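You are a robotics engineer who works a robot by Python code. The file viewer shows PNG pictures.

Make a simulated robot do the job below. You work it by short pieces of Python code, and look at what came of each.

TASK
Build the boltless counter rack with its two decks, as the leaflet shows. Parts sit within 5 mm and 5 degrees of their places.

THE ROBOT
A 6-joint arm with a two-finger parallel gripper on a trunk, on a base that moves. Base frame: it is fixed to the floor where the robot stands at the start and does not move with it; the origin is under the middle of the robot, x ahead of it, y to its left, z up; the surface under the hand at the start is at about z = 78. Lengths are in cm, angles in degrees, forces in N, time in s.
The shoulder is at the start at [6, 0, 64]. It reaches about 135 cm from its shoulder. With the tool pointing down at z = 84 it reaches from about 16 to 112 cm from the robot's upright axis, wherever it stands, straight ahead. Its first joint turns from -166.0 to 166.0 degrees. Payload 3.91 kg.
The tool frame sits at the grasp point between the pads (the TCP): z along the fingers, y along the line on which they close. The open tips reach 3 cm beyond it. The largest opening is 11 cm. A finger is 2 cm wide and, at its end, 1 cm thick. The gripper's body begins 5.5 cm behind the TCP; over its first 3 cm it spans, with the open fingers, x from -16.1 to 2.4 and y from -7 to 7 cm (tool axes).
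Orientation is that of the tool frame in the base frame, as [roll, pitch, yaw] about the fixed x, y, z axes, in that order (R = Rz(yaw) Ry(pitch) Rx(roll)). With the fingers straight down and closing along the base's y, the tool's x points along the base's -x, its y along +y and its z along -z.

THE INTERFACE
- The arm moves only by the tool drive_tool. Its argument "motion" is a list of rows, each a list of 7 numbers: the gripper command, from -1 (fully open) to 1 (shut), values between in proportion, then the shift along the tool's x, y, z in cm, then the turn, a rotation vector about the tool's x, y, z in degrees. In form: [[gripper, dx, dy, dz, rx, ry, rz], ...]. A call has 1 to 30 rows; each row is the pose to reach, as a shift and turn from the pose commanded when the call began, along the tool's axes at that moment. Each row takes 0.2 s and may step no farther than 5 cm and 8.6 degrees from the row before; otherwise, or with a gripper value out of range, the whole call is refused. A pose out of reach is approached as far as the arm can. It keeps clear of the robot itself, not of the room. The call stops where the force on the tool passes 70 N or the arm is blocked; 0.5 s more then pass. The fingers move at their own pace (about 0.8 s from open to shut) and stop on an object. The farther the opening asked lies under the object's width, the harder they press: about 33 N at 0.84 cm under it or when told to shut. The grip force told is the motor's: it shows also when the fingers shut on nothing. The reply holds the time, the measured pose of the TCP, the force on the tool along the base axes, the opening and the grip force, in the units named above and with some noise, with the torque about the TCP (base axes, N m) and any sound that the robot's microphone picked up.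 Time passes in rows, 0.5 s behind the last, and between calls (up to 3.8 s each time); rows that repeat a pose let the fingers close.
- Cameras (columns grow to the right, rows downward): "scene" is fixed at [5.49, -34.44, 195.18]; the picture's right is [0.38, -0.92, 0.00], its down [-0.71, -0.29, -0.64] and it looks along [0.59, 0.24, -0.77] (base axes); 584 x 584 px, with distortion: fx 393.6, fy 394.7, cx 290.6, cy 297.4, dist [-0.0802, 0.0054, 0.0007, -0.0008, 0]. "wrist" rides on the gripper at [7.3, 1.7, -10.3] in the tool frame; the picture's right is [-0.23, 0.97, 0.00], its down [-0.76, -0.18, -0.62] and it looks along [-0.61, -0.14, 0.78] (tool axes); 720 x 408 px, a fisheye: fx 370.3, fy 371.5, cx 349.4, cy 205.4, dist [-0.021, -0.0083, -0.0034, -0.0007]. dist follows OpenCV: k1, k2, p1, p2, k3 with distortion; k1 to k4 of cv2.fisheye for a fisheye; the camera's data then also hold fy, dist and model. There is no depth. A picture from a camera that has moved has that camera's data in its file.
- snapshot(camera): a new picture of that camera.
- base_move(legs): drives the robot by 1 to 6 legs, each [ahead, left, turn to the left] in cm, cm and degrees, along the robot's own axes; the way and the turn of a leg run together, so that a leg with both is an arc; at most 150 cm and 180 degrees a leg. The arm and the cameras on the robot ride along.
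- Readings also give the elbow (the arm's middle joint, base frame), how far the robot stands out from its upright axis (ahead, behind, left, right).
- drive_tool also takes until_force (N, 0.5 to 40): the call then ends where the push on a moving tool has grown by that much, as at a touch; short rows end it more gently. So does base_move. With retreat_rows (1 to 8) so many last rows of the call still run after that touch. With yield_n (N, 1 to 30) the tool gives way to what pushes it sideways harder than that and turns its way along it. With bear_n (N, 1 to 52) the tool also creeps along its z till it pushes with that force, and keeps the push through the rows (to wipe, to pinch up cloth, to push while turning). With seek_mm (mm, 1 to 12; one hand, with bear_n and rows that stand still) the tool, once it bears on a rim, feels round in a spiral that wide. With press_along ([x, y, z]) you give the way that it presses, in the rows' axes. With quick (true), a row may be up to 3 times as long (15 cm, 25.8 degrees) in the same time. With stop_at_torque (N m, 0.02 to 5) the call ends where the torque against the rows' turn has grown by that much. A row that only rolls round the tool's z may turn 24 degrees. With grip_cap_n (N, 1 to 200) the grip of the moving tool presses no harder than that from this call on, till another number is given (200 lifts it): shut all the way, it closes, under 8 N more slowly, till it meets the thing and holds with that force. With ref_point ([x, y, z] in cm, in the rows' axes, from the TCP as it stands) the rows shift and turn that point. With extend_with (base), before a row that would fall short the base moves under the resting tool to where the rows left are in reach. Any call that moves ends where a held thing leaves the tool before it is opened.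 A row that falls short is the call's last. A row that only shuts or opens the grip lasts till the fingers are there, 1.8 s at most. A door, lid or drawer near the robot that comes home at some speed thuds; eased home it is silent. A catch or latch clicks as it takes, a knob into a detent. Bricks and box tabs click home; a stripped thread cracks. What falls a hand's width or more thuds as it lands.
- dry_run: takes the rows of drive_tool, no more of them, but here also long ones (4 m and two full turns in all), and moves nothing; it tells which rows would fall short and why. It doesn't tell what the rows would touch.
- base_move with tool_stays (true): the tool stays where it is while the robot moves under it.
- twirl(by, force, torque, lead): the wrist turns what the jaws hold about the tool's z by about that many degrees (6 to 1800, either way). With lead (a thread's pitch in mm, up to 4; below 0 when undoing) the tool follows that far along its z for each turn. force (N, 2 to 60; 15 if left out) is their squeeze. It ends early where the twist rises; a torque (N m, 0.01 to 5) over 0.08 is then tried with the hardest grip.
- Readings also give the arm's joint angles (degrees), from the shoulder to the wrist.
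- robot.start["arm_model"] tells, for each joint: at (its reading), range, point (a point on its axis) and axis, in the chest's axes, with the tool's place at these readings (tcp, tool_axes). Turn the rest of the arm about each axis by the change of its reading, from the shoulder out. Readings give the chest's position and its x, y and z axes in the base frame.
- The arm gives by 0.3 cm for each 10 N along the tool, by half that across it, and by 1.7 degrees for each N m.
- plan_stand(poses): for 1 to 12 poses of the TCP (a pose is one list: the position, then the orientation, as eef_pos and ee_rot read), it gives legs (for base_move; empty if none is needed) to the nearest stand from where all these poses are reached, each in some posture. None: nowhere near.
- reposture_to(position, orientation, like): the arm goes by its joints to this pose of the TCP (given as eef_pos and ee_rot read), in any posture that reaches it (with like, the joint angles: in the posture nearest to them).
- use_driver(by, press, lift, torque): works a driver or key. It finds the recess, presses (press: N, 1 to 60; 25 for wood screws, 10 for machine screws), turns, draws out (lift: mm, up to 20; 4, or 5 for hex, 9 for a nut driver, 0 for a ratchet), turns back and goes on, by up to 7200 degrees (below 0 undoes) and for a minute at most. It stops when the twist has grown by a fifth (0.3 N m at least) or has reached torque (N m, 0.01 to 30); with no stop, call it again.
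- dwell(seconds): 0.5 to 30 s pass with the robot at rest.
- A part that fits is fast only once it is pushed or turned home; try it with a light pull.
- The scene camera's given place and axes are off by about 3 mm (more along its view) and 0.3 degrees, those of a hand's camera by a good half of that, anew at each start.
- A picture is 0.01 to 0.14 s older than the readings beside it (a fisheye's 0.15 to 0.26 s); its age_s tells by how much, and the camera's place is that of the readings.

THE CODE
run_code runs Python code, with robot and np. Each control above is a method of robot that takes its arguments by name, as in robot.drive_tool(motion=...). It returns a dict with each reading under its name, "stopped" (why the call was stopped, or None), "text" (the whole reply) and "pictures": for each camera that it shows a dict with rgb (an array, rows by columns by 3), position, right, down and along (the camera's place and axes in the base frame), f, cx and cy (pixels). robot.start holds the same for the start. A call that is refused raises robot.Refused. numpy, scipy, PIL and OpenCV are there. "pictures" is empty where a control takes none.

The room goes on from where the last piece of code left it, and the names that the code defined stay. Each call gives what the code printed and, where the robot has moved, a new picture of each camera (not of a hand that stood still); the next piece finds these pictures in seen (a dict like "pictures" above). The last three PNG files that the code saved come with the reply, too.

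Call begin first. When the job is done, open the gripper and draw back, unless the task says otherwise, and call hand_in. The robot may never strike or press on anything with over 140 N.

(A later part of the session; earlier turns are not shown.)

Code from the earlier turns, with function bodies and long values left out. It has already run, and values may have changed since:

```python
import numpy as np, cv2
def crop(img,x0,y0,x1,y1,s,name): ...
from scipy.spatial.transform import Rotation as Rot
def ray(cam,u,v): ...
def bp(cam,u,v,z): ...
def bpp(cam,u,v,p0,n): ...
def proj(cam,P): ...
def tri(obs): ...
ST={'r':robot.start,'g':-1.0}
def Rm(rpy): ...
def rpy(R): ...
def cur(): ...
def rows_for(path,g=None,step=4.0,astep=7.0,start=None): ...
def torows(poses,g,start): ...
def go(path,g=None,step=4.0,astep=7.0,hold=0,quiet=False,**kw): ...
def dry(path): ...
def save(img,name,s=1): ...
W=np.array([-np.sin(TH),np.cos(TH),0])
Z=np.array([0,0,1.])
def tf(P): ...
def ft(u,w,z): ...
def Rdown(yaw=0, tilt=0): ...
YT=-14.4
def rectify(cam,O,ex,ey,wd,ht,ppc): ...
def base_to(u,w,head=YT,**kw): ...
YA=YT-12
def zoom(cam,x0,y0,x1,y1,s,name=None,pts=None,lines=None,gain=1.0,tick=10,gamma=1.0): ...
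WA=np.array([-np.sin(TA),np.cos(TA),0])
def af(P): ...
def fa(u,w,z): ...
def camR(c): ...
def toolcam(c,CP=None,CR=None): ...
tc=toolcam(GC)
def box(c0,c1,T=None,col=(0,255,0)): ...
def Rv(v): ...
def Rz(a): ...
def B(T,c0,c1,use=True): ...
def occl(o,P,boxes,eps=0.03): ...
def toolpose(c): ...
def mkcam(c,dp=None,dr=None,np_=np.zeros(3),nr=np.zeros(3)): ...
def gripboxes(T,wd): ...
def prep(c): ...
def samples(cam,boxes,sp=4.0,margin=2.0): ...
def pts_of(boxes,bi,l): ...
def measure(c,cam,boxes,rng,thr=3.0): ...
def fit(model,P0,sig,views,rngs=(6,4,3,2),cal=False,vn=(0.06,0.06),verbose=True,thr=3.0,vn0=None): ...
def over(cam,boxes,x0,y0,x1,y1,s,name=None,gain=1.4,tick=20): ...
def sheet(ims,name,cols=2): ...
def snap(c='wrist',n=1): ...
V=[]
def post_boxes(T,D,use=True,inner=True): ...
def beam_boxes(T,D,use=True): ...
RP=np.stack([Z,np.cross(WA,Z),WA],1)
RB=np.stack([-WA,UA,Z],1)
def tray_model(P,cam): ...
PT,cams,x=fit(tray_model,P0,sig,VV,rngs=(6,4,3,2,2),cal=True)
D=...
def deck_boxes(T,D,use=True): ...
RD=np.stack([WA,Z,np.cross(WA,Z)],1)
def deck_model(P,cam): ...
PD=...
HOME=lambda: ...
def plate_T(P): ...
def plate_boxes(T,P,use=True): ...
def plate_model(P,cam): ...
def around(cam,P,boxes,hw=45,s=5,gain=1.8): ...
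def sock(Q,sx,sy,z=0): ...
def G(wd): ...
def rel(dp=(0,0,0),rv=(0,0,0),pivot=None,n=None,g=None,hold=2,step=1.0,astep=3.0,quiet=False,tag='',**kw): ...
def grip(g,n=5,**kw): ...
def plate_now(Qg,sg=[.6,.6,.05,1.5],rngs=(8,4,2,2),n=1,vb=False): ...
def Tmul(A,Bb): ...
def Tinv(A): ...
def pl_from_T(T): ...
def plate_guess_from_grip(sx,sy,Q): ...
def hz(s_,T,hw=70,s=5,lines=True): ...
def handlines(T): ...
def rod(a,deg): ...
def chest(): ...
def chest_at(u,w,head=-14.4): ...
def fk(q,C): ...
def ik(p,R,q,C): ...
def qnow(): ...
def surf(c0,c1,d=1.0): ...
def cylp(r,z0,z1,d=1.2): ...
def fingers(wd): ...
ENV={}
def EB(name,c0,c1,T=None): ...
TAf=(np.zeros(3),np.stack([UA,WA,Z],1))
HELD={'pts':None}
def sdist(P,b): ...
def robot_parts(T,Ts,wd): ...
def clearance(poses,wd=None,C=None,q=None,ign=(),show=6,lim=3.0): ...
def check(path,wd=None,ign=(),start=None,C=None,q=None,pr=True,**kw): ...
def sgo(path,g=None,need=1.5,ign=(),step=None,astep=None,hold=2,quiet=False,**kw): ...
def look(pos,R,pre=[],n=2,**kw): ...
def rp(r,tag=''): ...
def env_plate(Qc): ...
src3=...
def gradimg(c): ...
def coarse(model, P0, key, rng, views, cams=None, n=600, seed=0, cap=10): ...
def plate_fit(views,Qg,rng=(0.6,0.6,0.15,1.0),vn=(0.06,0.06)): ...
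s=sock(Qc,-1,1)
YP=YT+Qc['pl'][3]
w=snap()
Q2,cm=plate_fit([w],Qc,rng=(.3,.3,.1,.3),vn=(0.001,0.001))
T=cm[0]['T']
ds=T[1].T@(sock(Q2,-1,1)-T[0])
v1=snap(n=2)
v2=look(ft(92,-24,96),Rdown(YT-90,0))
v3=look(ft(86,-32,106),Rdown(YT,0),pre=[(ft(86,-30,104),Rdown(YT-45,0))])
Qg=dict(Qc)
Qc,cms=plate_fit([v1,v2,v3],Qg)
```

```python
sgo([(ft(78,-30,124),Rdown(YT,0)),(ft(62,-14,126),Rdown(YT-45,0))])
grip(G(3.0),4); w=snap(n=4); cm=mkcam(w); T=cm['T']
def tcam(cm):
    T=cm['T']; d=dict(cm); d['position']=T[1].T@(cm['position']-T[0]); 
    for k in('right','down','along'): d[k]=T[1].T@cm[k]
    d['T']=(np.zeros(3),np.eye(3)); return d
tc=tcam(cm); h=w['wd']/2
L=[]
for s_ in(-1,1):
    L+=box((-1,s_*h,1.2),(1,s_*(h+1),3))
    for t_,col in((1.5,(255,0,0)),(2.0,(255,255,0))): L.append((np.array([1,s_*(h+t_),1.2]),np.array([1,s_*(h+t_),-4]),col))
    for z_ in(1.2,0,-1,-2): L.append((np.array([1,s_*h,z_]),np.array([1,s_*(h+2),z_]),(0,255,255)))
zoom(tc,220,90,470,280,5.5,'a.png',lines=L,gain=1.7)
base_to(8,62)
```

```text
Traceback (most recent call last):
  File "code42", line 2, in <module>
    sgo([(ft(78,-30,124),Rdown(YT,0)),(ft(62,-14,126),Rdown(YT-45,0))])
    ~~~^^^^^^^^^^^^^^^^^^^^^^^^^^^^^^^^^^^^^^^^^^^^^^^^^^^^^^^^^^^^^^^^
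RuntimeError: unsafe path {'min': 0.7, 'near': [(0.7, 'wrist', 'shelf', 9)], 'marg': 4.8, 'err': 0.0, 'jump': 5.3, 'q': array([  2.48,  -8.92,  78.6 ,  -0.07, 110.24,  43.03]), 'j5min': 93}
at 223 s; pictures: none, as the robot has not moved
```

```python
sgo([(ft(74,-30,116),Rdown(YT,0)),(ft(62,-14,121),Rdown(YT-45,0))])
grip(G(3.0),4); w=snap(n=4); cm=mkcam(w); T=cm['T']
def tcam(cm):
    T=cm['T']; d=dict(cm); d['position']=T[1].T@(cm['position']-T[0]); 
    for k in('right','down','along'): d[k]=T[1].T@cm[k]
    d['T']=(np.zeros(3),np.eye(3)); return d
tc=tcam(cm); h=w['wd']/2
L=[]
for s_ in(-1,1):
    L+=box((-1,s_*h,1.2),(1,s_*(h+1),3))
    for t_,col in((1.5,(255,0,0)),(2.0,(255,255,0))): L.append((np.array([1,s_*(h+t_),1.2]),np.array([1,s_*(h+t_),-4]),col))
    for z_ in(1.2,0,-1,-2): L.append((np.array([1,s_*h,z_]),np.array([1,s_*(h+2),z_]),(0,255,255)))
zoom(tc,220,90,470,280,5.5,'a.png',lines=L,gain=1.7)
def sbase(u,w,need=3.0,head=YT):
    x,y,hd=ST['r']['robot x, y, heading']; p,R=cur(); d=ft(u,w,0)-[x,y,0]; C=chest(); q=qnow(); worst=None
    for t in np.linspace(0,1,int(np.linalg.norm(d)/3)+2):
        info=clearance([(p+d*t,R)],C=(C[0]+d*t,C[1]),q=q)
        if worst is None or info['min']<worst['min']: worst=info
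    if worst['min']<need: raise RuntimeError('unsafe base move %s'%worst)
    assert u<=14 and w>=-20
    return base_to(u,w,head)
sbase(8,62)
```

```text
uwz [ 61.86 -14.04 120.93] rot [-179.9, 0.4, 120.7] F [-0.4  0.3 -0.2] M [-0.01  0.02  0.  ] w 4.23 gf 0.1  
grip uwz [ 61.83 -14.03 121.12] rot [179.7, 0.4, 120.7] F [-0.  -0.2 -0.3] M [-0.06  0.02  0.02] w 3.06 gf 0.0  
base uwz [ 59.16  59.98 120.98] rot [179.8, 0.4, 120.5] F [-0.9 -0.1 -0.4] M [-0.05 -0.03  0.  ] w 3.06 gf 0.1  
  base at [ 7.82 61.58  0.  ] -14.0 tcp [ 59.16  59.98 120.98]
at 232 s; pictures: scene, wrist, a.png
```

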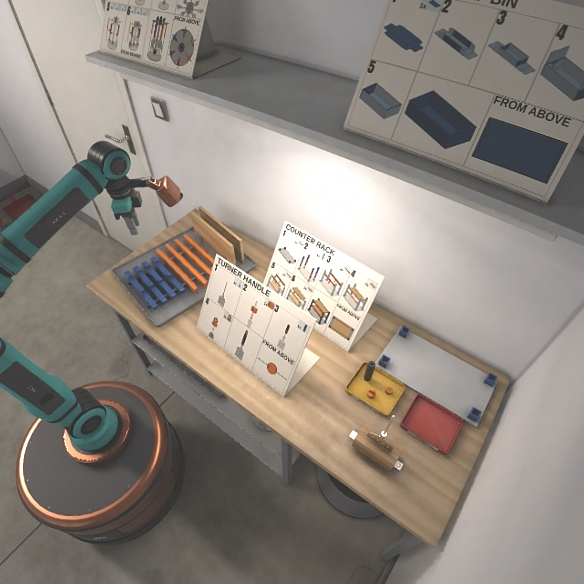

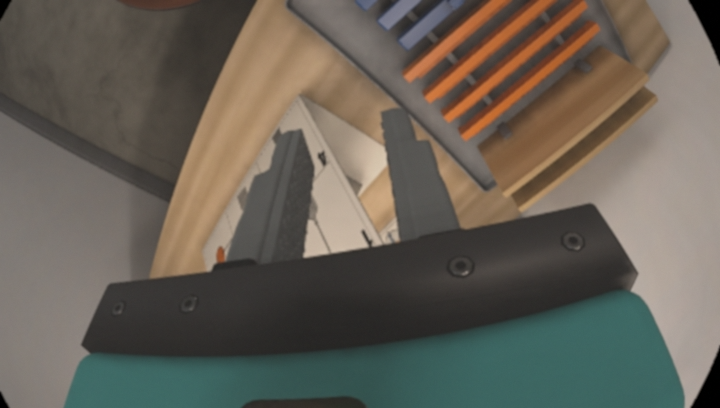

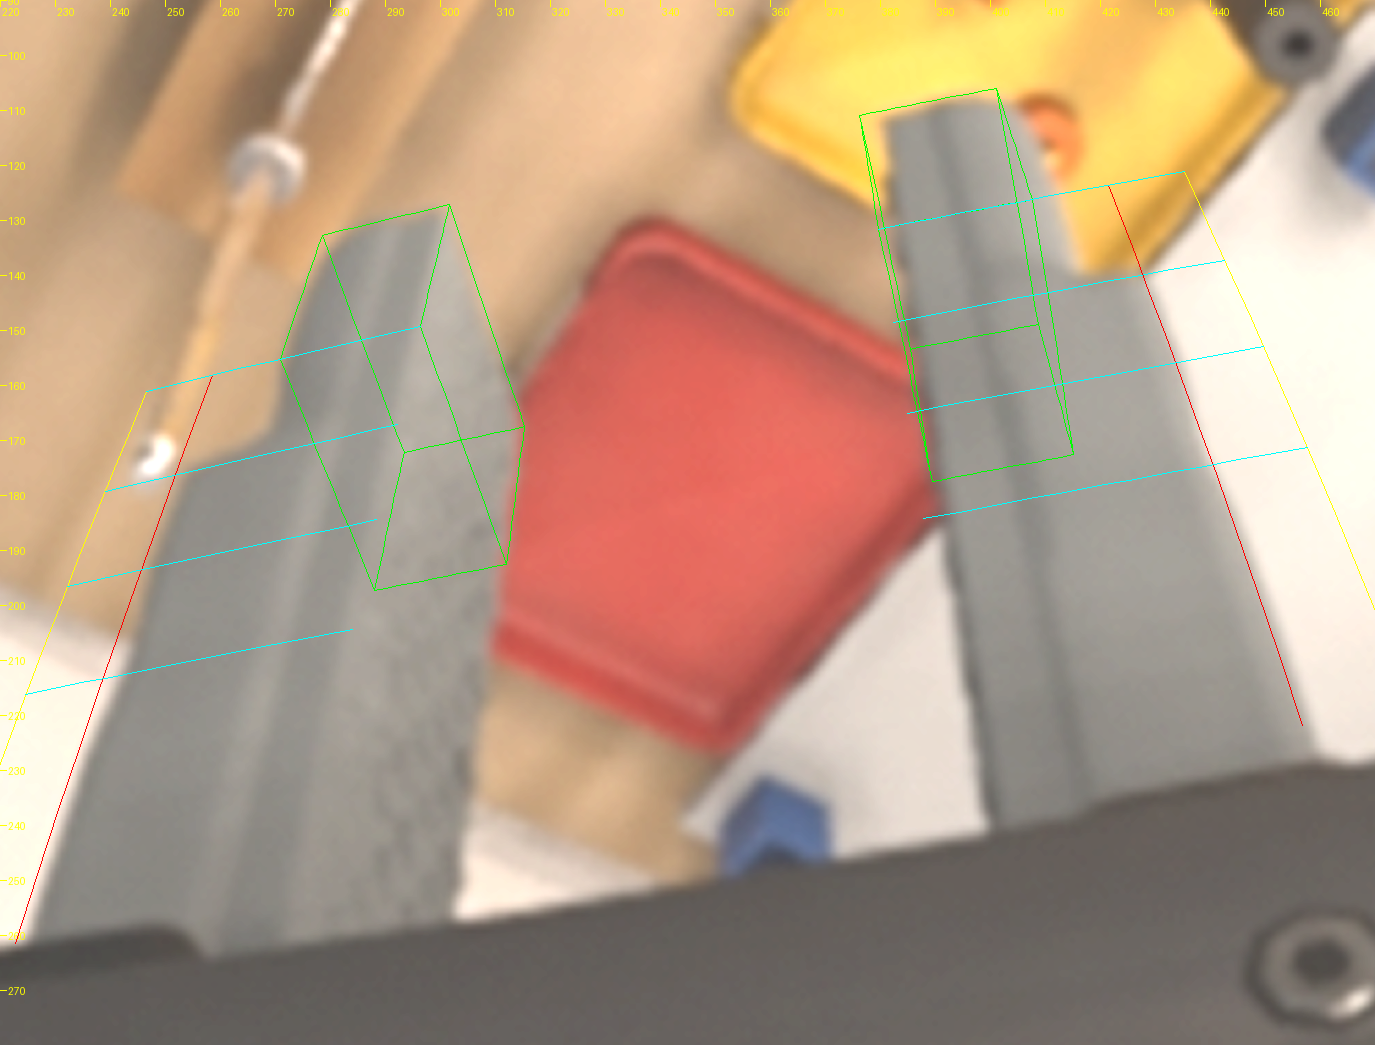

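```python
src4=r'''
def loc(boxes,n=2,vn=(0.12,0.1),w=None,rngs=(5,3,2),vb=False,cs=0.25,extra=None):
    w=snap(n=n) if w is None else w
    def m(P,cam):
        return [(b[0]+P['o'],)+tuple(b[1:]) for b in boxes]+(extra(cam) if extra else [])
    if cs:
        P,s=coarse(m,{'o':np.zeros(3)},'o',[cs]*3,[w],n=150); 
        w2=dict(w); w2['position']=w['position']-P['o']; w2['eef']=w['eef']-P['o']
    else: w2=w
    def m2(P,cam): return list(boxes)+(extra(cam) if extra else [])
    P,cm,x=fit(m2,{},{},[w2],rngs=rngs,vn=vn,thr=2,verbose=vb); cm=cm[0]; cm['raw']=w
    return cm['T'],cm
def terr(Te,Td): return tf(Td[0]-Te[0]),tf(np.degrees(Rot.from_matrix(Td[1]@Te[1].T).as_rotvec()))
def move_from(Te,Td,step=0.7,astep=2.0,hold=2,g=None,quiet=True,n=None,**kw):
    if g is not None: ST['g']=g
    poses=rows_for([Td],step=step,astep=astep,start=Te)
    if n: 
        rv=Rot.from_matrix(Td[1]@Te[1].T).as_rotvec(); poses=[(Te[0]+(Td[0]-Te[0])*t,Rot.from_rotvec(rv*t).as_matrix()@Te[1]) for t in np.arange(1,n+1)/n]
    poses+=[poses[-1]]*hold; assert len(poses)<=30
    r=robot.drive_tool(motion=torows(poses,ST['g'],Te),**kw); ST['r']=r
    if r['stopped'] or not quiet: rp(r)
    return r
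def servo(Td,boxes,tol=(0.08,0.08,0.15),atol=0.25,it=5,extra=None,gain=0.9,maxe=1.0,**kw):
    for i in range(it+1):
        Te,cm=loc(boxes,extra=extra); e,a=terr(Te,Td); print('  servo err',e,a)
        if ((np.abs(e)<tol).all() and np.abs(a).max()<atol) or i==it: break
        assert np.abs(e).max()<maxe and np.abs(a).max()<3
        rv=Rot.from_matrix(Td[1]@Te[1].T).as_rotvec()
        r=move_from(Te,(Te[0]+gain*(Td[0]-Te[0]),Rot.from_rotvec(rv*gain).as_matrix()@Te[1]),**kw)
        if r['stopped']: raise RuntimeError('stopped in servo')
    return Te,cm
def up(T,d): return (T[0]+np.array([0,0,d]),T[1])
def shift(T,d): return (T[0]+np.array(d,float),T[1])
PARTS={}
for i in range(4):
    u,w_,a=PT['p%d'%i]; R=Rz(a)@RP; PARTS['p%d'%i]=(fa(u,w_,PT['z']+1)-R[:,2]*12,R)
    u,w_,a=PT['b%d'%i]; PARTS['b%d'%i]=(fa(u,w_,PT['z']),Rz(a)@RB)
D.update(dL=29.4,dW=13.4,dt=1.2)
for i in range(2):
    u,w_,a,t=PD['d%d'%i]; R=Rz(a)@Rv(WA*t)@RD; PARTS['d%d'%i]=(fa(u,w_,PD['dz'])+R[:,1]*PD['dW']/2,R)
INTRAY=list(PARTS)
def part_boxes(k,T=None,use=True,inner=False):
    T=PARTS[k] if T is None else T
    return post_boxes(T,D,use,inner) if k[0]=='p' else beam_boxes(T,D,use) if k[0]=='b' else deck_boxes(T,D,use)
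def tray_boxes(skip=()): return sum([part_boxes(k) for k in INTRAY if k not in skip],[])
def env_parts():
    for k in list(ENV):
        if k.startswith('part_'): del ENV[k]
    for k in PARTS:
        if k==HELD.get('name'): continue
        for j,b in enumerate(part_boxes(k)): ENV['part_%s_%d'%(k,j)]=b
def hold_part(k,Th):
    HELD['name']=k; HELD['T']=Th
    if k is None: HELD['pts']=None
    else:
        HELD['pts']=np.vstack([surf(-b[2],b[2],0.7)@b[1].T+b[0] for b in part_boxes(k,Th)])
        if k in INTRAY: INTRAY.remove(k)
    env_parts()
def fingers(wd):
    h=wd/2; return np.vstack([surf((-1,s*h,0.2),(1,s*(h+1.1),3),0.5) for s in(-1,1)]+[surf((-1,s*h,-5.4),(1,s*(h+1.55),0.2),0.6) for s in(-1,1)])
def gripboxes(T,wd):
    h=wd/2; m=0.2
    return [B(T,(-1-m,h-0.02,-5.5),(1+m,h+1.1+m,3.0+m),False),B(T,(-1-m,-h-1.1-m,-5.5),(1+m,-h+0.02,3.0+m),False),
            B(T,(-1-m,h,-5.5),(1+m,h+1.5+m,0.4),False),B(T,(-1-m,-h-1.5-m,-5.5),(1+m,-h,0.4),False),
            B(T,(-2.4,-6.3,-14),(2.25,6.3,-5.35),False)]
def post_grasp(beta=42,g=13.0,zt=1.8):
    b=np.radians(beta); zt_=np.array([-np.cos(b),0,-np.sin(b)]); xt=np.array([-np.sin(b),0,np.cos(b)]); R=np.stack([xt,[0,1,0],zt_],1)
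    return (np.array([0,0,g])-zt_*zt,R)
'''
exec(src4)
del ENV['decks']; EB('tray',(39.5,66,78),(85,104,78.5),TAf); EB('rimL',(39,102.8,78),(85.5,104.2,80.2),TAf); EB('rimR',(39,65.8,78),(85.5,67.2,80.2),TAf); EB('rimF',(38.5,66,78),(40,104,80.2),TAf)
env_parts()
GP=post_grasp(); Tg=Tmul(PARTS['p0'],GP); print(af(Tg[0]),rpy(Tg[1]))
print(clearance([Tg],wd=2.8,show=10))
sgo([(fa(46,86,110),Rdown(YA-80,10)),up(Tg,10)],g=G(2.8))
Te,cm=loc(tray_boxes(),vb=True); print(terr(Te,up(Tg,10)),terr(cur(),Te))
over(cm,tray_boxes(),100,0,700,280,2,'a.png')
```

```text
[42.46 86.97 82.14] [180.    42.    64.15]
{'min': -0.0, 'near': [(-0.0, 'fingers', 'rimF', 0), (0.1, 'fingers', 'part_p1_0', 0), (0.4, 'fingers', 'part_p0_0', 0), (0.7, 'fingers', 'tray', 0), (1.2, 'fingers', 'table', 0), (1.6, 'body', 'part_p0_2', 0), (1.6, 'body', 'part_p1_2', 0), (1.7, 'fingers', 'part_p0_1', 0), (1.8, 'fingers', 'part_p1_1', 0), (2.2, 'body', 'part_p2_2', 0)], 'marg': 26.6, 'err': 0.0, 'jump': 0.0, 'q': array([-29.48,   2.34, 120.34, -30.14,  88.4 , 140.82]), 'j5min': 88}
 uwz [59.84 76.43 92.23] rot [179.7, 41.9, 64.0] F [-0.3 -0.1 -0.3] M [-0.02  0.01 -0.01] w 2.85 gf 0.0  
n 346 med|r| 0.39 inl 0.75
(array([-0.17, -0.02, -0.14]), array([-0.23,  0.27, -0.14])) (array([-0.06, -0.17,  0.05]), array([ 0.17, -0.03,  0.08]))
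at 237 s; pictures: scene, wrist, a.png
```

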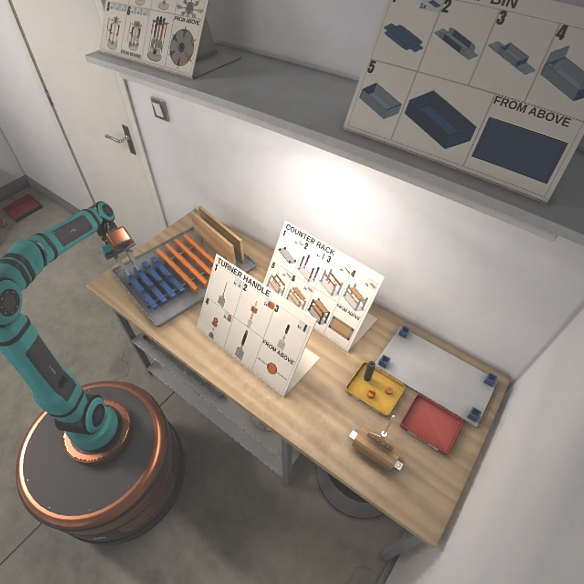

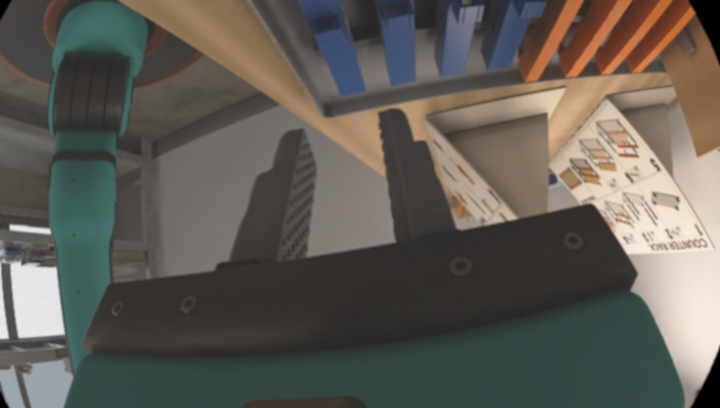

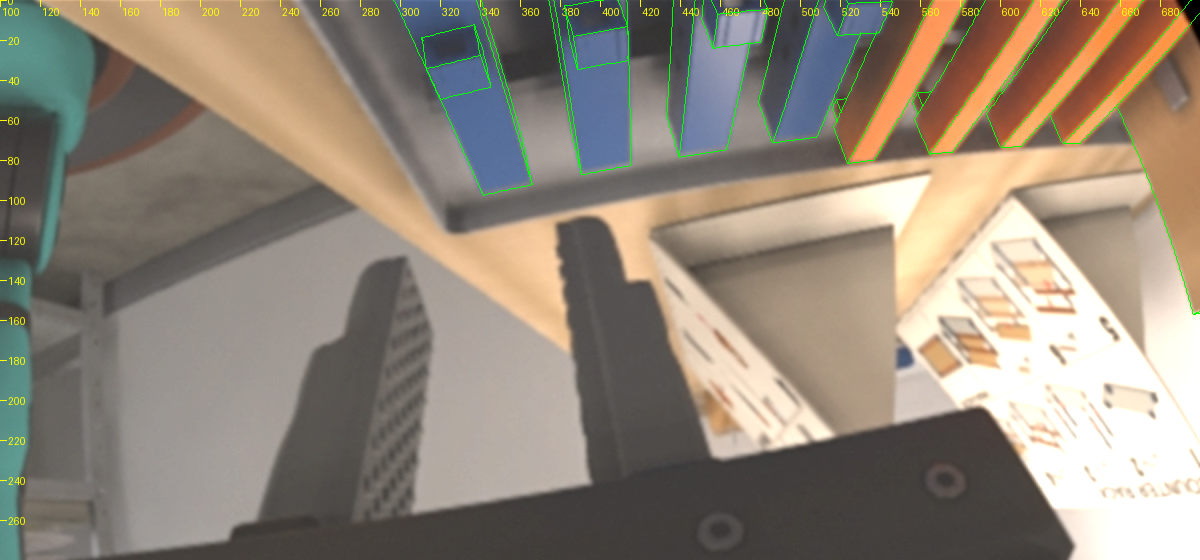

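```python
print('rim corner',af(tri([(cm,323,114),(mkcam(V[3]),111,67),(mkcam(V[2]),216,135)])[0]),af(bp(cm,255,3,80)),af(bp(cm,323,114,80)), af(bp(cm,270,10,78.4)))
move_from(Te,up(Tg,3.6),until_force=6)
Te,cm=servo(up(Tg,3.6),tray_boxes())
over(cm,tray_boxes(),200,0,560,280,3.4,'a.png')
```

```text
rim corner [39.48 76.65 85.43] [38.79 83.99 80.  ] [38.91 66.75 80.  ] [38.85 81.3  78.4 ]
  servo err [ 0.03 -0.01  0.06] [ 0.04  0.04 -0.13]
at 240 s; pictures: scene, wrist, a.png
```

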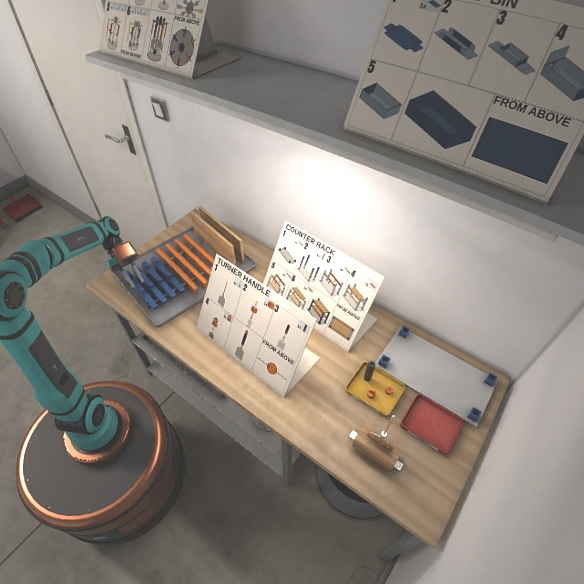

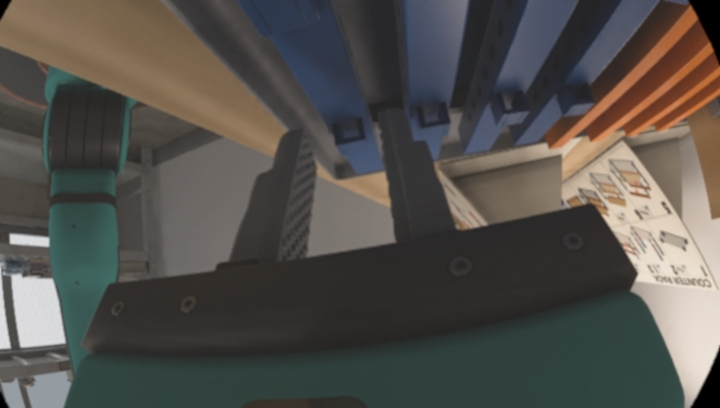

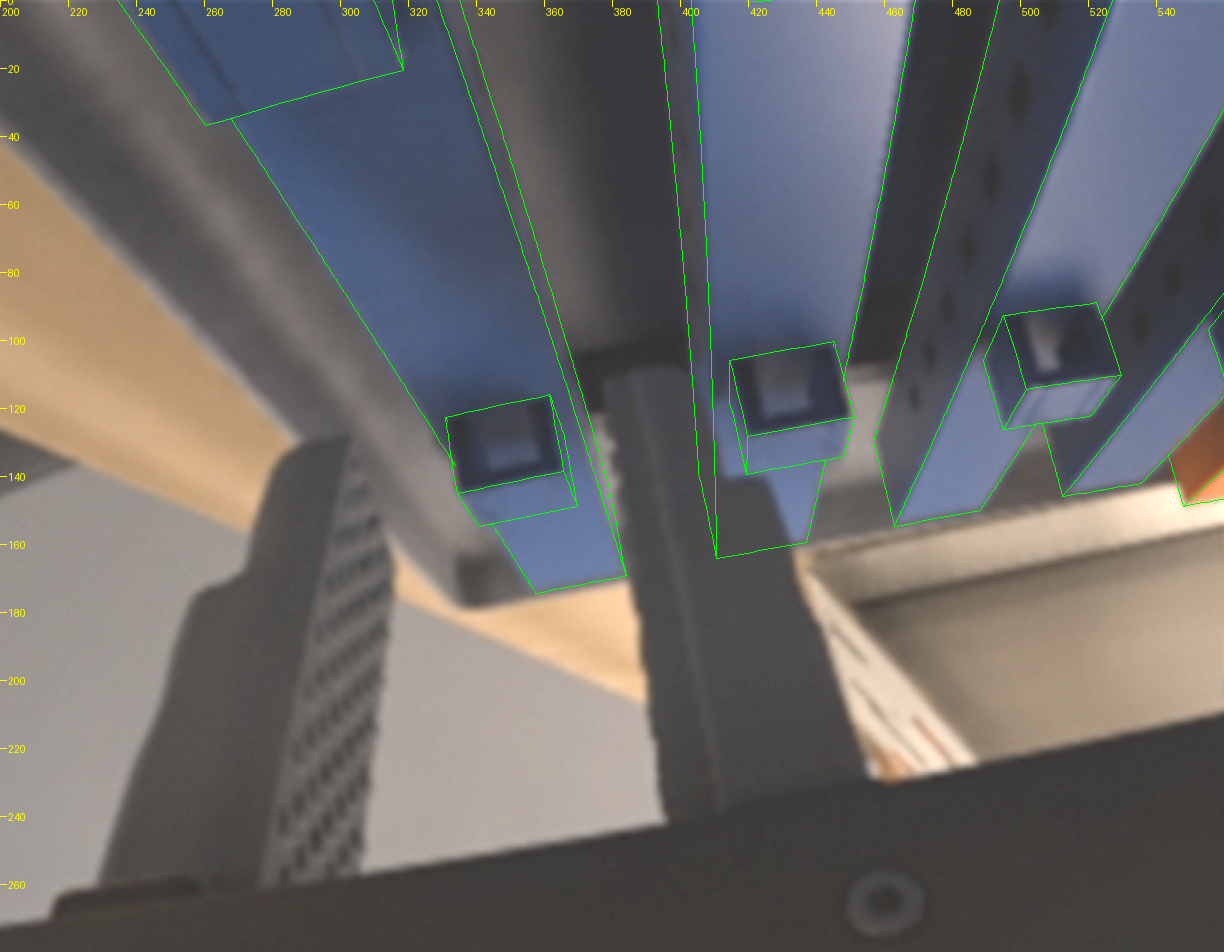

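```python
EB('rimF',(38.3,66,78),(39.2,104,80.2),TAf)
r=move_from(Te,Tg,step=0.5,until_force=5,quiet=False)
assert not r['stopped']
Te,cm=loc(tray_boxes()); print(terr(Te,Tg))
grip(1.0,6)
Te,cm=loc(tray_boxes(skip=['p0'])); print(terr(Te,Tg))
def held_fit(k,Th,w,sg=(0.1,0.1,0.15),sa=(0.3,0.3,0.3),vb=True,inner=True,rngs=(4,3,2)):
    tc=tcam(mkcam(w)); w2=dict(w); 
    def m(P,cam):
        T=cam['T']; return part_boxes(k,Tmul(T,Tmul(Th,(np.array(P['t']),Rv(P['r'])))) if P.get('x') is None else None,inner=inner)
    P,cm,x=fit(m,dict(t=[0,0,0.],r=[0,0,0.]),dict(t=list(sg),r=list(sa)),[w],rngs=rngs,vn=(1e-4,1e-4),thr=2,verbose=vb)
    return Tmul(Th,(np.array(P['t']),Rv(P['r']))),cm[0]
Th0=Tmul(Tinv(Te),PARTS['p0']); print('grasp in post frame',Tinv(Th0)[0],terr(Tinv(Th0),GP))
W0=cm['raw']
r=rel([0,0,3],step=0.5); W1=snap(n=3)
Th,cm1=held_fit('p0',Th0,W1)
sheet([over(cm,tray_boxes(),240,80,480,280,3,gain=1.8),over(cm1,part_boxes('p0',Tmul(cm1['T'],Th),inner=True),240,80,480,280,3,gain=1.8)],'a.png')
```

```text
uwz [59.56 76.33 82.14] rot [179.9, 42.1, 64.2] F [ 0.1 -0.1  0.5] M [ 0.02 -0.03  0.02] w 2.85 gf 0.0  
(array([ 0.09, -0.07, -0.03]), array([ 0.08, -0.05, -0.16]))
grip uwz [59.63 76.32 82.12] rot [-179.9, 42.1, 63.9] F [-0.5  0.4  0.6] M [ 0.06 -0.    0.  ] w 1.95 gf 33.7  
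(array([ 0.05, -0.1 ,  0.08]), array([ 0.05, -0.09,  0.14]))
grasp in post frame [ 1.25 -0.07 14.29] (array([ 0.06,  0.09, -0.09]), array([ 0.12,  0.1 , -0.08]))
 uwz [59.49 76.29 84.93] rot [-179.9, 42.1, 63.9] F [-0.2 -0.4 -0.9] M [ 0.03 -0.01  0.03] w 1.95 gf 32.9  
n 196 med|r| 0.42 inl 0.73
   t [0.01, -0.028, -0.108] +- [0.02, 0.02, 0.03]
   r [-0.067, -0.095, -0.03] +- [0.08, 0.08, 0.21]
at 245 s; pictures: scene, wrist, a.png
```

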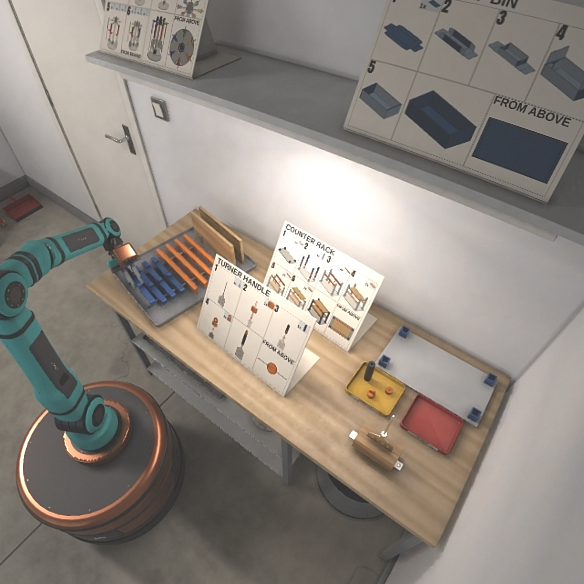

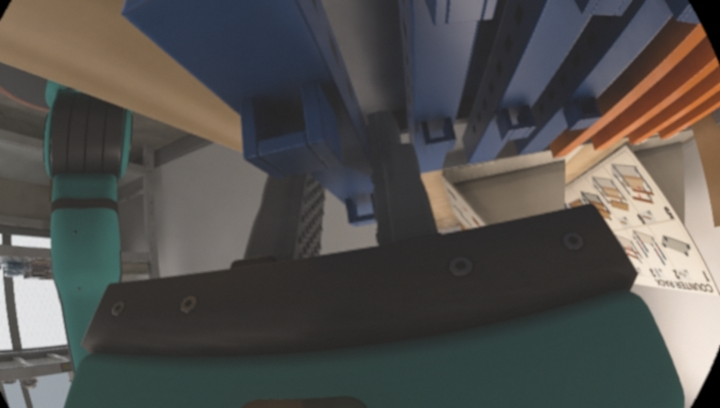

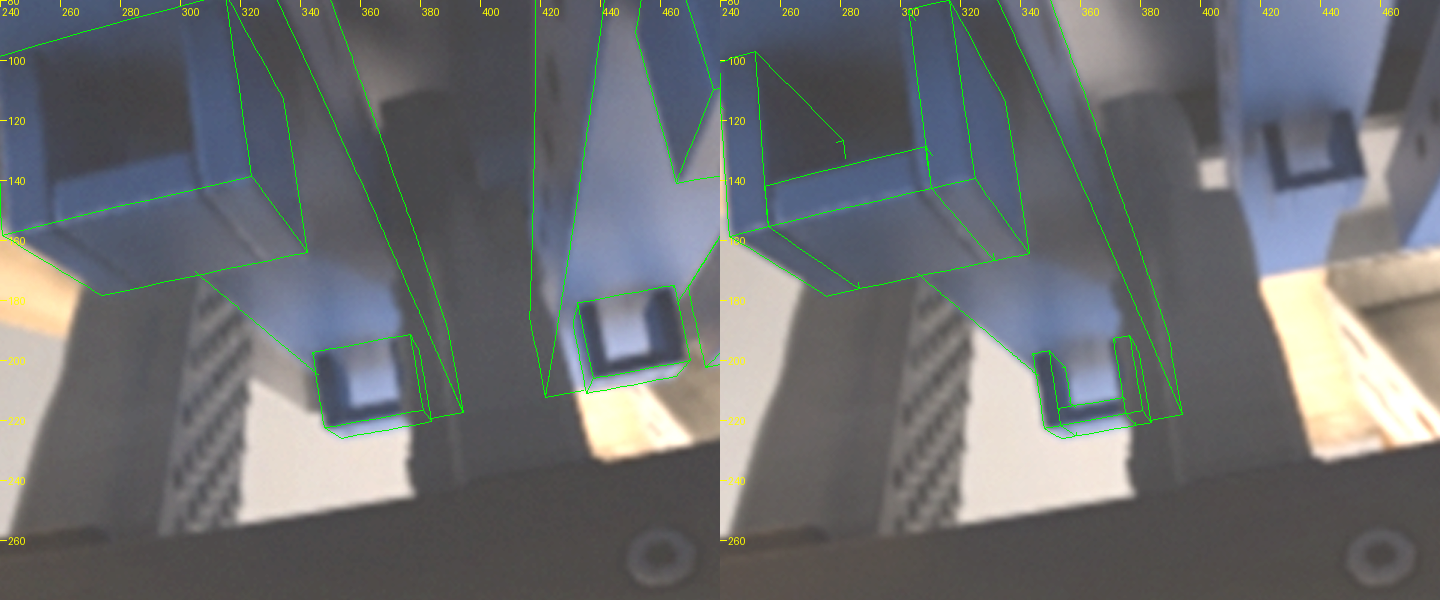

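```python
hold_part('p0',Th)
def post_at(Qc,sx,sy,dz=0):
    Tp=plate_T(Qc); x=-sy*Tp[1][:,1]; return (sock(Qc,sx,sy,dz),np.stack([x,np.cross(Z,x),Z],1))
def tool_for(Tpart): return Tmul(Tpart,Tinv(HELD['T']))
Tt=tool_for(post_at(Qc,-1,1)); print(tf(Tt[0]),rpy(Tt[1]))
p,R=cur()
sgo([(p+[0,0,8],None)],need=0.3)
sgo([(ft(60,72,112),R),(ft(60,62,124),Tt[1])])
W2=snap(n=4)
def pm(P,cam): return post_boxes(Tmul(cam['T'],Tmul(Th,(np.array(P['t']),Rv(P['r'])))),P,True,True)
P0=dict(D); P0.update(t=[0,0,0.],r=[0,0,0.],kiw=0.9,kio=0.86)
P,cms,x=fit(pm,P0,dict(t=[.05,.05,.1],r=[.2,.2,.3],kw=.05,kiw=.08,ko=.05,kio=.08,kh=.05),[W2],rngs=(4,3,2),vn=(1e-4,1e-4),thr=1.5)
sheet([over(cms[0],pm(P,cms[0]),220,60,420,250,3.6,gain=2),zoom(cms[0],220,60,420,250,3.6,gain=2)],'a.png')
s_=snap('scene',n=3); Tw=Tmul(cms[0]['T'],Th); q=proj(s_,Tw[0]+[0,0,12])[0].astype(int)
sheet([over(s_,part_boxes('p0',Tw),q[0]-60,q[1]-60,q[0]+60,q[1]+60,6),zoom(s_,q[0]-60,q[1]-60,q[0]+60,q[1]+60,6)],'b.png')
```

```text
[ 87.03 -18.25  93.43] [-179.89  -48.03   75.22]
  near [(2.5, 'fingers', 'part_p1_0', 0), (2.8, 'fingers', 'part_p1_1', 0), (2.9, 'held', 'part_p1_1', 0), (2.9, 'held', 'part_p1_2', 0)]
 uwz [59.72 76.4  93.09] rot [-179.9, 42.1, 63.9] F [ 0.2  0.  -0.8] M [ 0.06 -0.02  0.04] w 1.95 gf 32.8  
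 uwz [ 59.98  61.82 123.88] rot [-179.8, -47.9, 75.2] F [-0.1  0.2 -1.2] M [-0.03 -0.01 -0.02] w 1.95 gf 33.0  
n 238 med|r| 0.22 inl 0.81
   kw 1.444 +- [0.01]
   kiw 0.869 +- [0.01]
   kh 1.601 +- [0.03]
   ko 1.144 +- [0.01]
   kio 0.895 +- [0.01]
   t [0.0, -0.021, 0.09] +- [0.03, 0.02, 0.02]
   r [-0.108, 0.061, 0.025] +- [0.07, 0.07, 0.18]
at 254 s; pictures: scene, wrist, a.png, b.png
```

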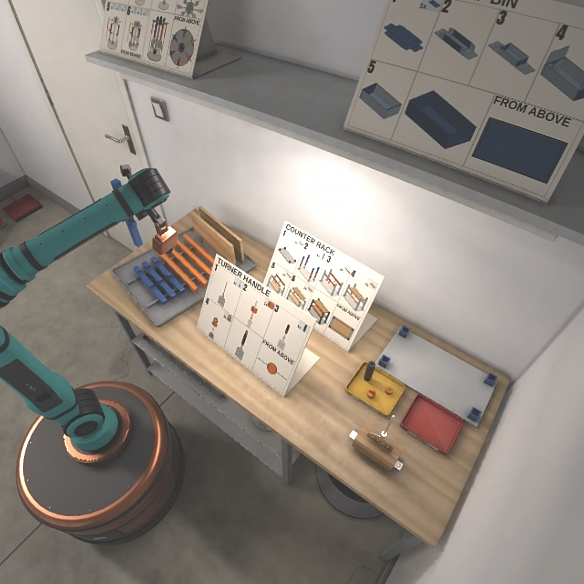

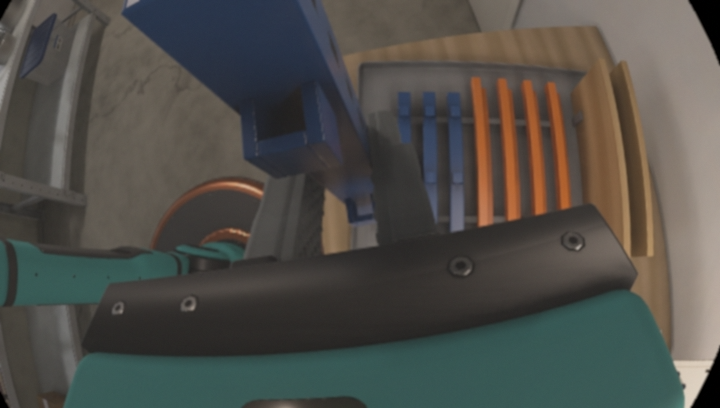

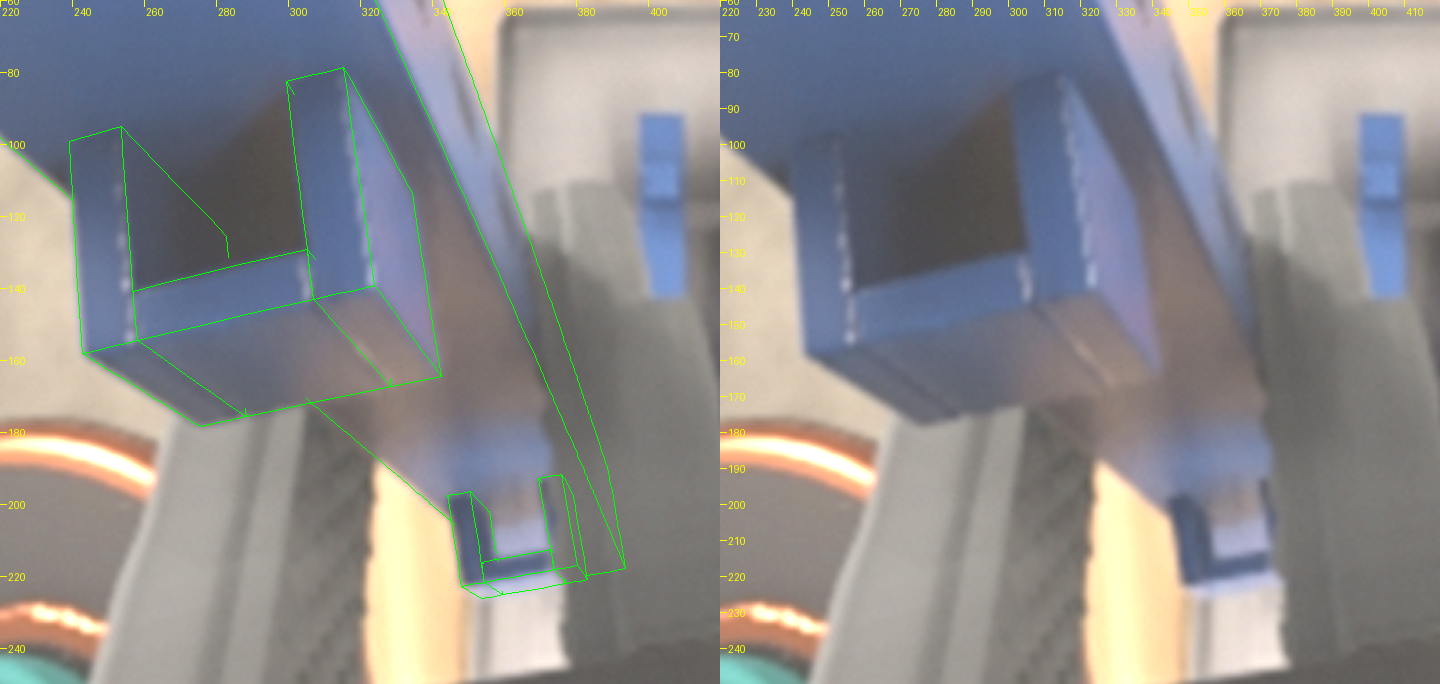

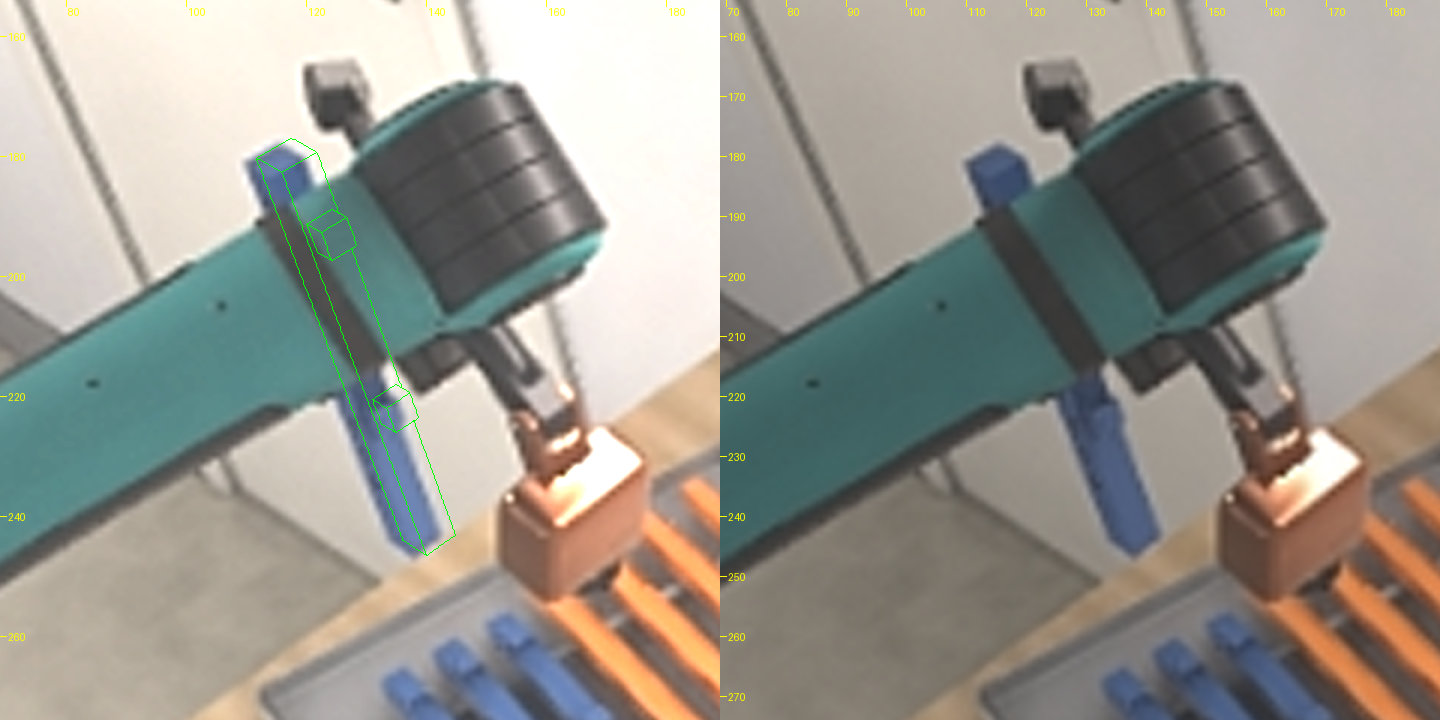

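```python
Th=Tmul(Th,(np.array(P['t']),Rv(P['r']))); D.update(kw=1.45,kiw=0.87,ko=1.14,kio=0.89); hold_part('p0',Th)
sbase(11,-12)
BUILT=[]
def rack_boxes(skip=()): return plate_model(Qc,None)+sum([part_boxes(k,inner=True) for k in BUILT if k not in skip],[])
def held_occ(cam): return part_boxes(HELD['name'],Tmul(cam['T'],HELD['T']),use=False)
Tt=tool_for(post_at(Qc,-1,1))
print(check([(ft(80,-20,116),Tt[1]),up(Tt,16),up(Tt,4.5)]))
sgo([(ft(80,-20,116),Tt[1]),up(Tt,16),up(Tt,6)])
Te,cm=loc(rack_boxes(),extra=held_occ,vb=True); print(terr(Te,up(Tt,6)),terr(cur(),Te))
over(cm,rack_boxes()+part_boxes('p0',Tmul(Te,Th),inner=True),100,0,700,280,2.3,'a.png')
```

```text
base uwz [ 63.37 -10.87 124.03] rot [-179.8, -47.9, 75.5] F [-0.2 -0.  -1.4] M [-0.01 -0.01 -0.01] w 1.95 gf 32.9  
  base at [ 11.51 -11.45   0.  ] -13.3 tcp [ 63.37 -10.87 124.03]
  chk n 22 {'min': 1.5, 'near': [(1.5, 'held', 'sock-11', 21), (2.9, 'held', 'yellow', 21)], 'marg': 5.1, 'err': 0.0, 'jump': 2.1, 'q': array([18.53, 13.92, 90.27, 45.22, 92.86, 67.93]), 'j5min': 93}
{'min': 1.5, 'near': [(1.5, 'held', 'sock-11', 21), (2.9, 'held', 'yellow', 21)], 'marg': 5.1, 'err': 0.0, 'jump': 2.1, 'q': array([18.53, 13.92, 90.27, 45.22, 92.86, 67.93]), 'j5min': 93}
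 uwz [ 87.02 -18.22  99.29] rot [179.8, -48.2, 75.6] F [ 0.3 -0.2 -2.2] M [0.02 0.03 0.01] w 1.95 gf 33.6  
n 135 med|r| 0.27 inl 0.9
(array([0.04, 0.11, 0.01]), array([-0.4 , -0.03, -0.29])) (array([-0.03, -0.12,  0.04]), array([0.17, 0.13, 0.11]))
at 262 s; pictures: scene, wrist, a.png
```

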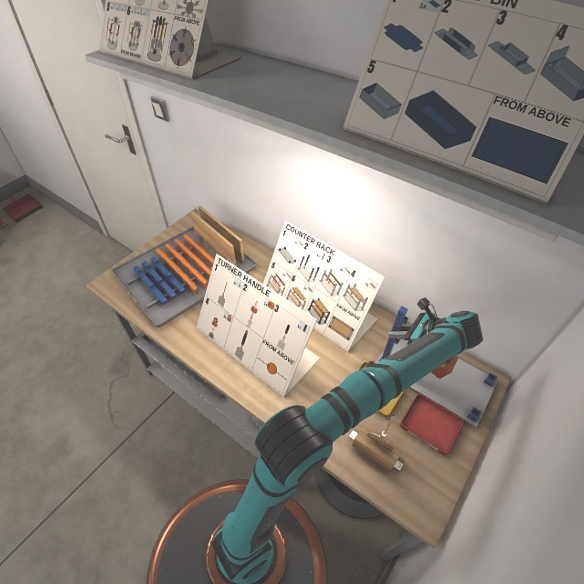

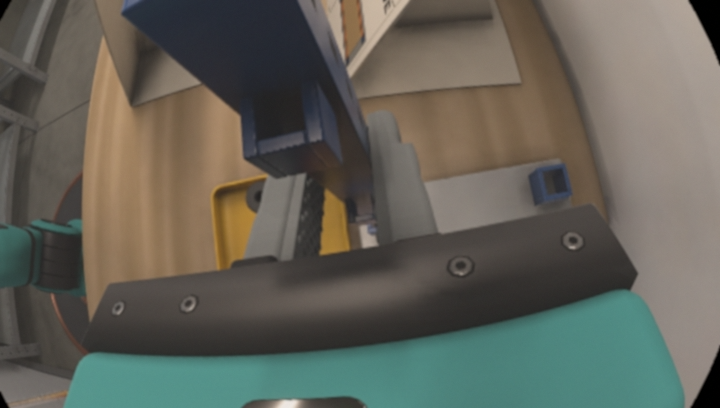

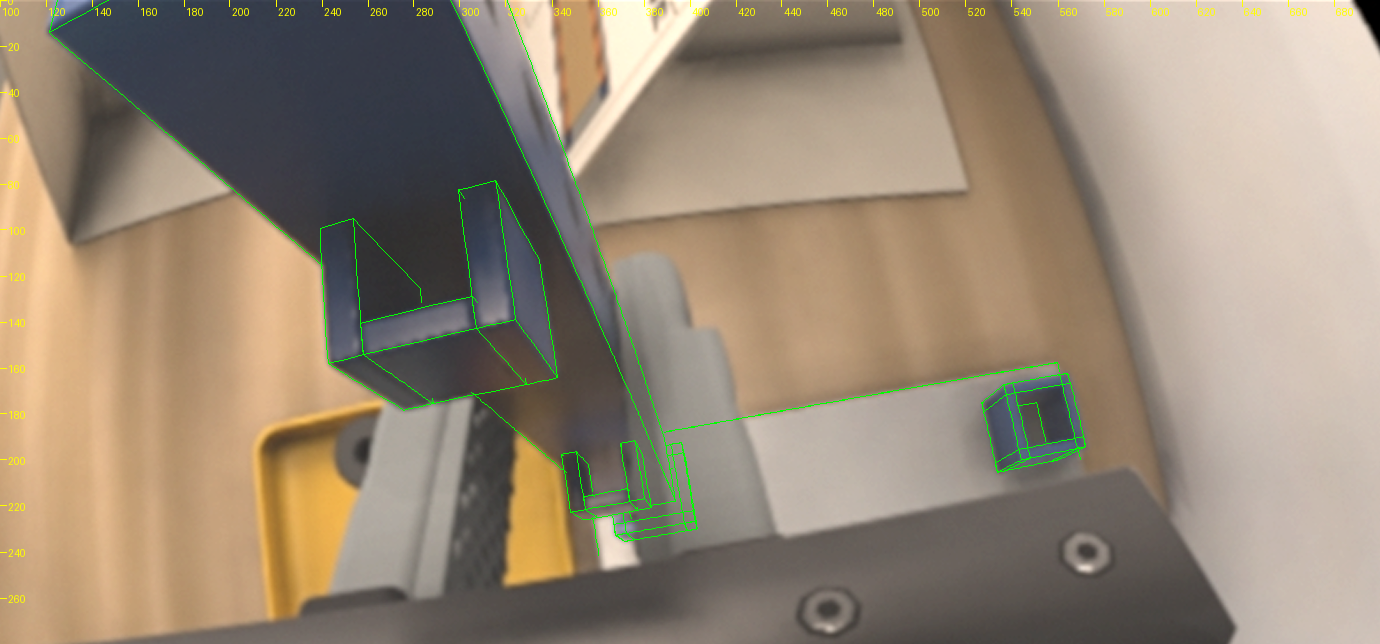

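```python
def pservo(Tp,boxes,tol=(0.04,0.04,0.15),atol=0.25,it=6,gain=0.9,maxe=0.8,pt=None,n=2,**kw):
    for i in range(it+1):
        Te,cm=loc(boxes,extra=held_occ,n=n); Tpe=Tmul(Te,HELD['T']); 
        e,a=terr(Tpe,Tp) if pt is None else terr(Tmul(Tpe,(np.array(pt),np.eye(3))),Tmul(Tp,(np.array(pt),np.eye(3))))
        print('  part err',e,a)
        if ((np.abs(e)<tol).all() and np.abs(a).max()<atol) or i==it: break
        assert np.abs(e).max()<maxe and np.abs(a).max()<3
        Td=tool_for(Tp); rv=Rot.from_matrix(Td[1]@Te[1].T).as_rotvec()
        r=move_from(Te,(Te[0]+gain*(Td[0]-Te[0]),Rot.from_rotvec(rv*gain).as_matrix()@Te[1]),**kw)
        if r['stopped']: raise RuntimeError('stopped in servo')
    return Te,cm
def part_state(Tp,boxes,n=2):
    Te,cm=loc(boxes,extra=held_occ,n=n); e,a=terr(Tp,Tmul(Te,HELD['T'])); print('  part offset',e,a); return Te,cm
Tp=post_at(Qc,-1,1)
move_from(Te,tool_for(up(Tp,3.6)),until_force=4)
Te,cm=pservo(up(Tp,3.5),rack_boxes())
r=robot.dwell(seconds=1.5); ST['r']=r; rp(r)
r=rel([0,0,-1.5],step=0.15,until_force=4)
Te,cm=part_state(Tp,rack_boxes())
over(cm,rack_boxes()+part_boxes('p0',Tmul(Te,Th),inner=True),320,150,620,260,4.5,'a.png')
```

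```text
part err [-0.1  -0.01 -0.22] [ 0.33 -0.19 -0.26]
  part err [-0.14  0.02  0.08] [0.02 0.25 0.14]
  part err [-0.03  0.05  0.11] [-0.03  0.24  0.14]
  part err [0.12 0.12 0.02] [ 0.29 -0.16  0.25]
  part err [ 0.04  0.09 -0.09] [-0.43 -0.27 -0.28]
  part err [ 0.11 -0.19 -0.13] [0.22 0.23 0.03]
  part err [-0.09 -0.03  0.08] [0.24 0.25 0.13]
 uwz [ 87.03 -18.23  96.96] rot [179.7, -47.7, 75.2] F [-0.1 -0.  -1.3] M [-0.04 -0.03 -0.02] w 1.95 gf 32.7  
 uwz [ 87.17 -18.17  95.39] rot [-179.7, -47.8, 74.8] F [-1.4 -0.2 -0.7] M [-0.06  0.18 -0.01] w 1.95 gf 32.7  
  part offset [0.04 0.03 1.98] [-0.15  0.21 -0.19]
at 272 s; pictures: scene, wrist, a.png
```

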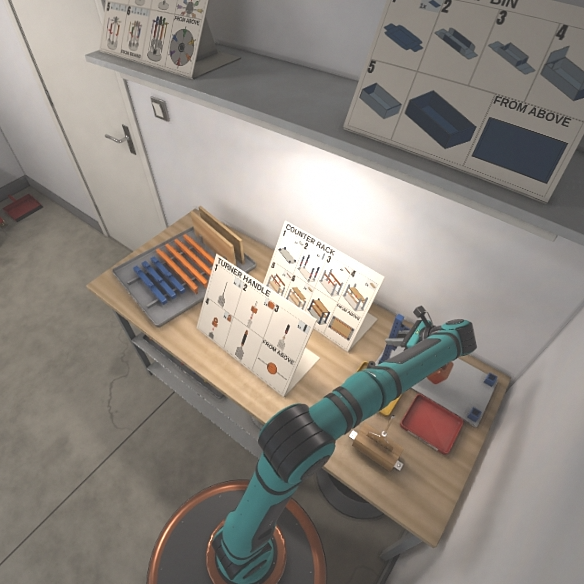

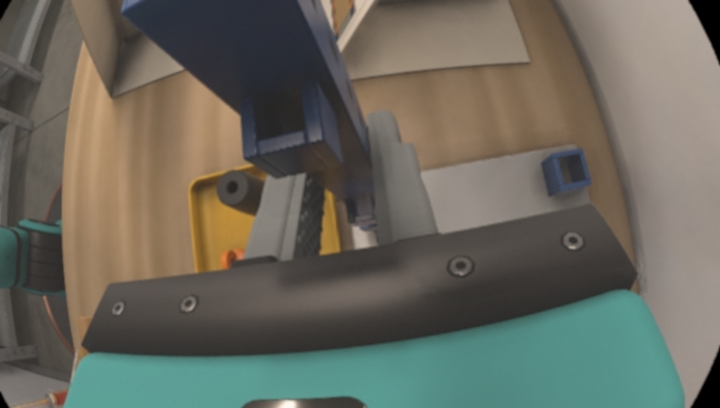

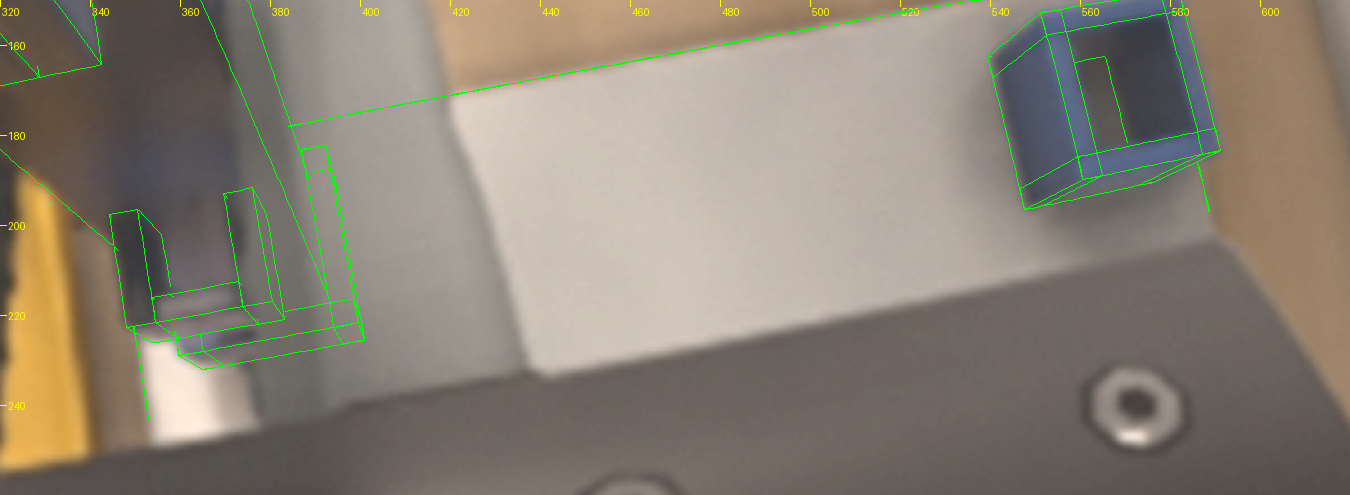

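```python
r=rel([0,0,-2.6],step=0.2,until_force=10)
Te,cm=part_state(Tp,rack_boxes())
r=robot.dwell(seconds=1); ST['r']=r; rp(r)
```

```text
uwz [ 87.19 -18.19  93.63] rot [179.9, -48.1, 75.1] F [-0.4 -0.4  1.8] M [-0.01  0.04 -0.05] w 1.95 gf 32.8 stopped in row 13: FORCE 
  part offset [0.03 0.02 0.2 ] [ 0.23  0.02 -0.19]
 uwz [ 87.15 -18.23  93.63] rot [179.8, -48.3, 75.2] F [0.2 0.4 1.6] M [ 0.1  -0.02  0.02] w 1.95 gf 32.9
at 276 s; pictures: scene, wrist
```

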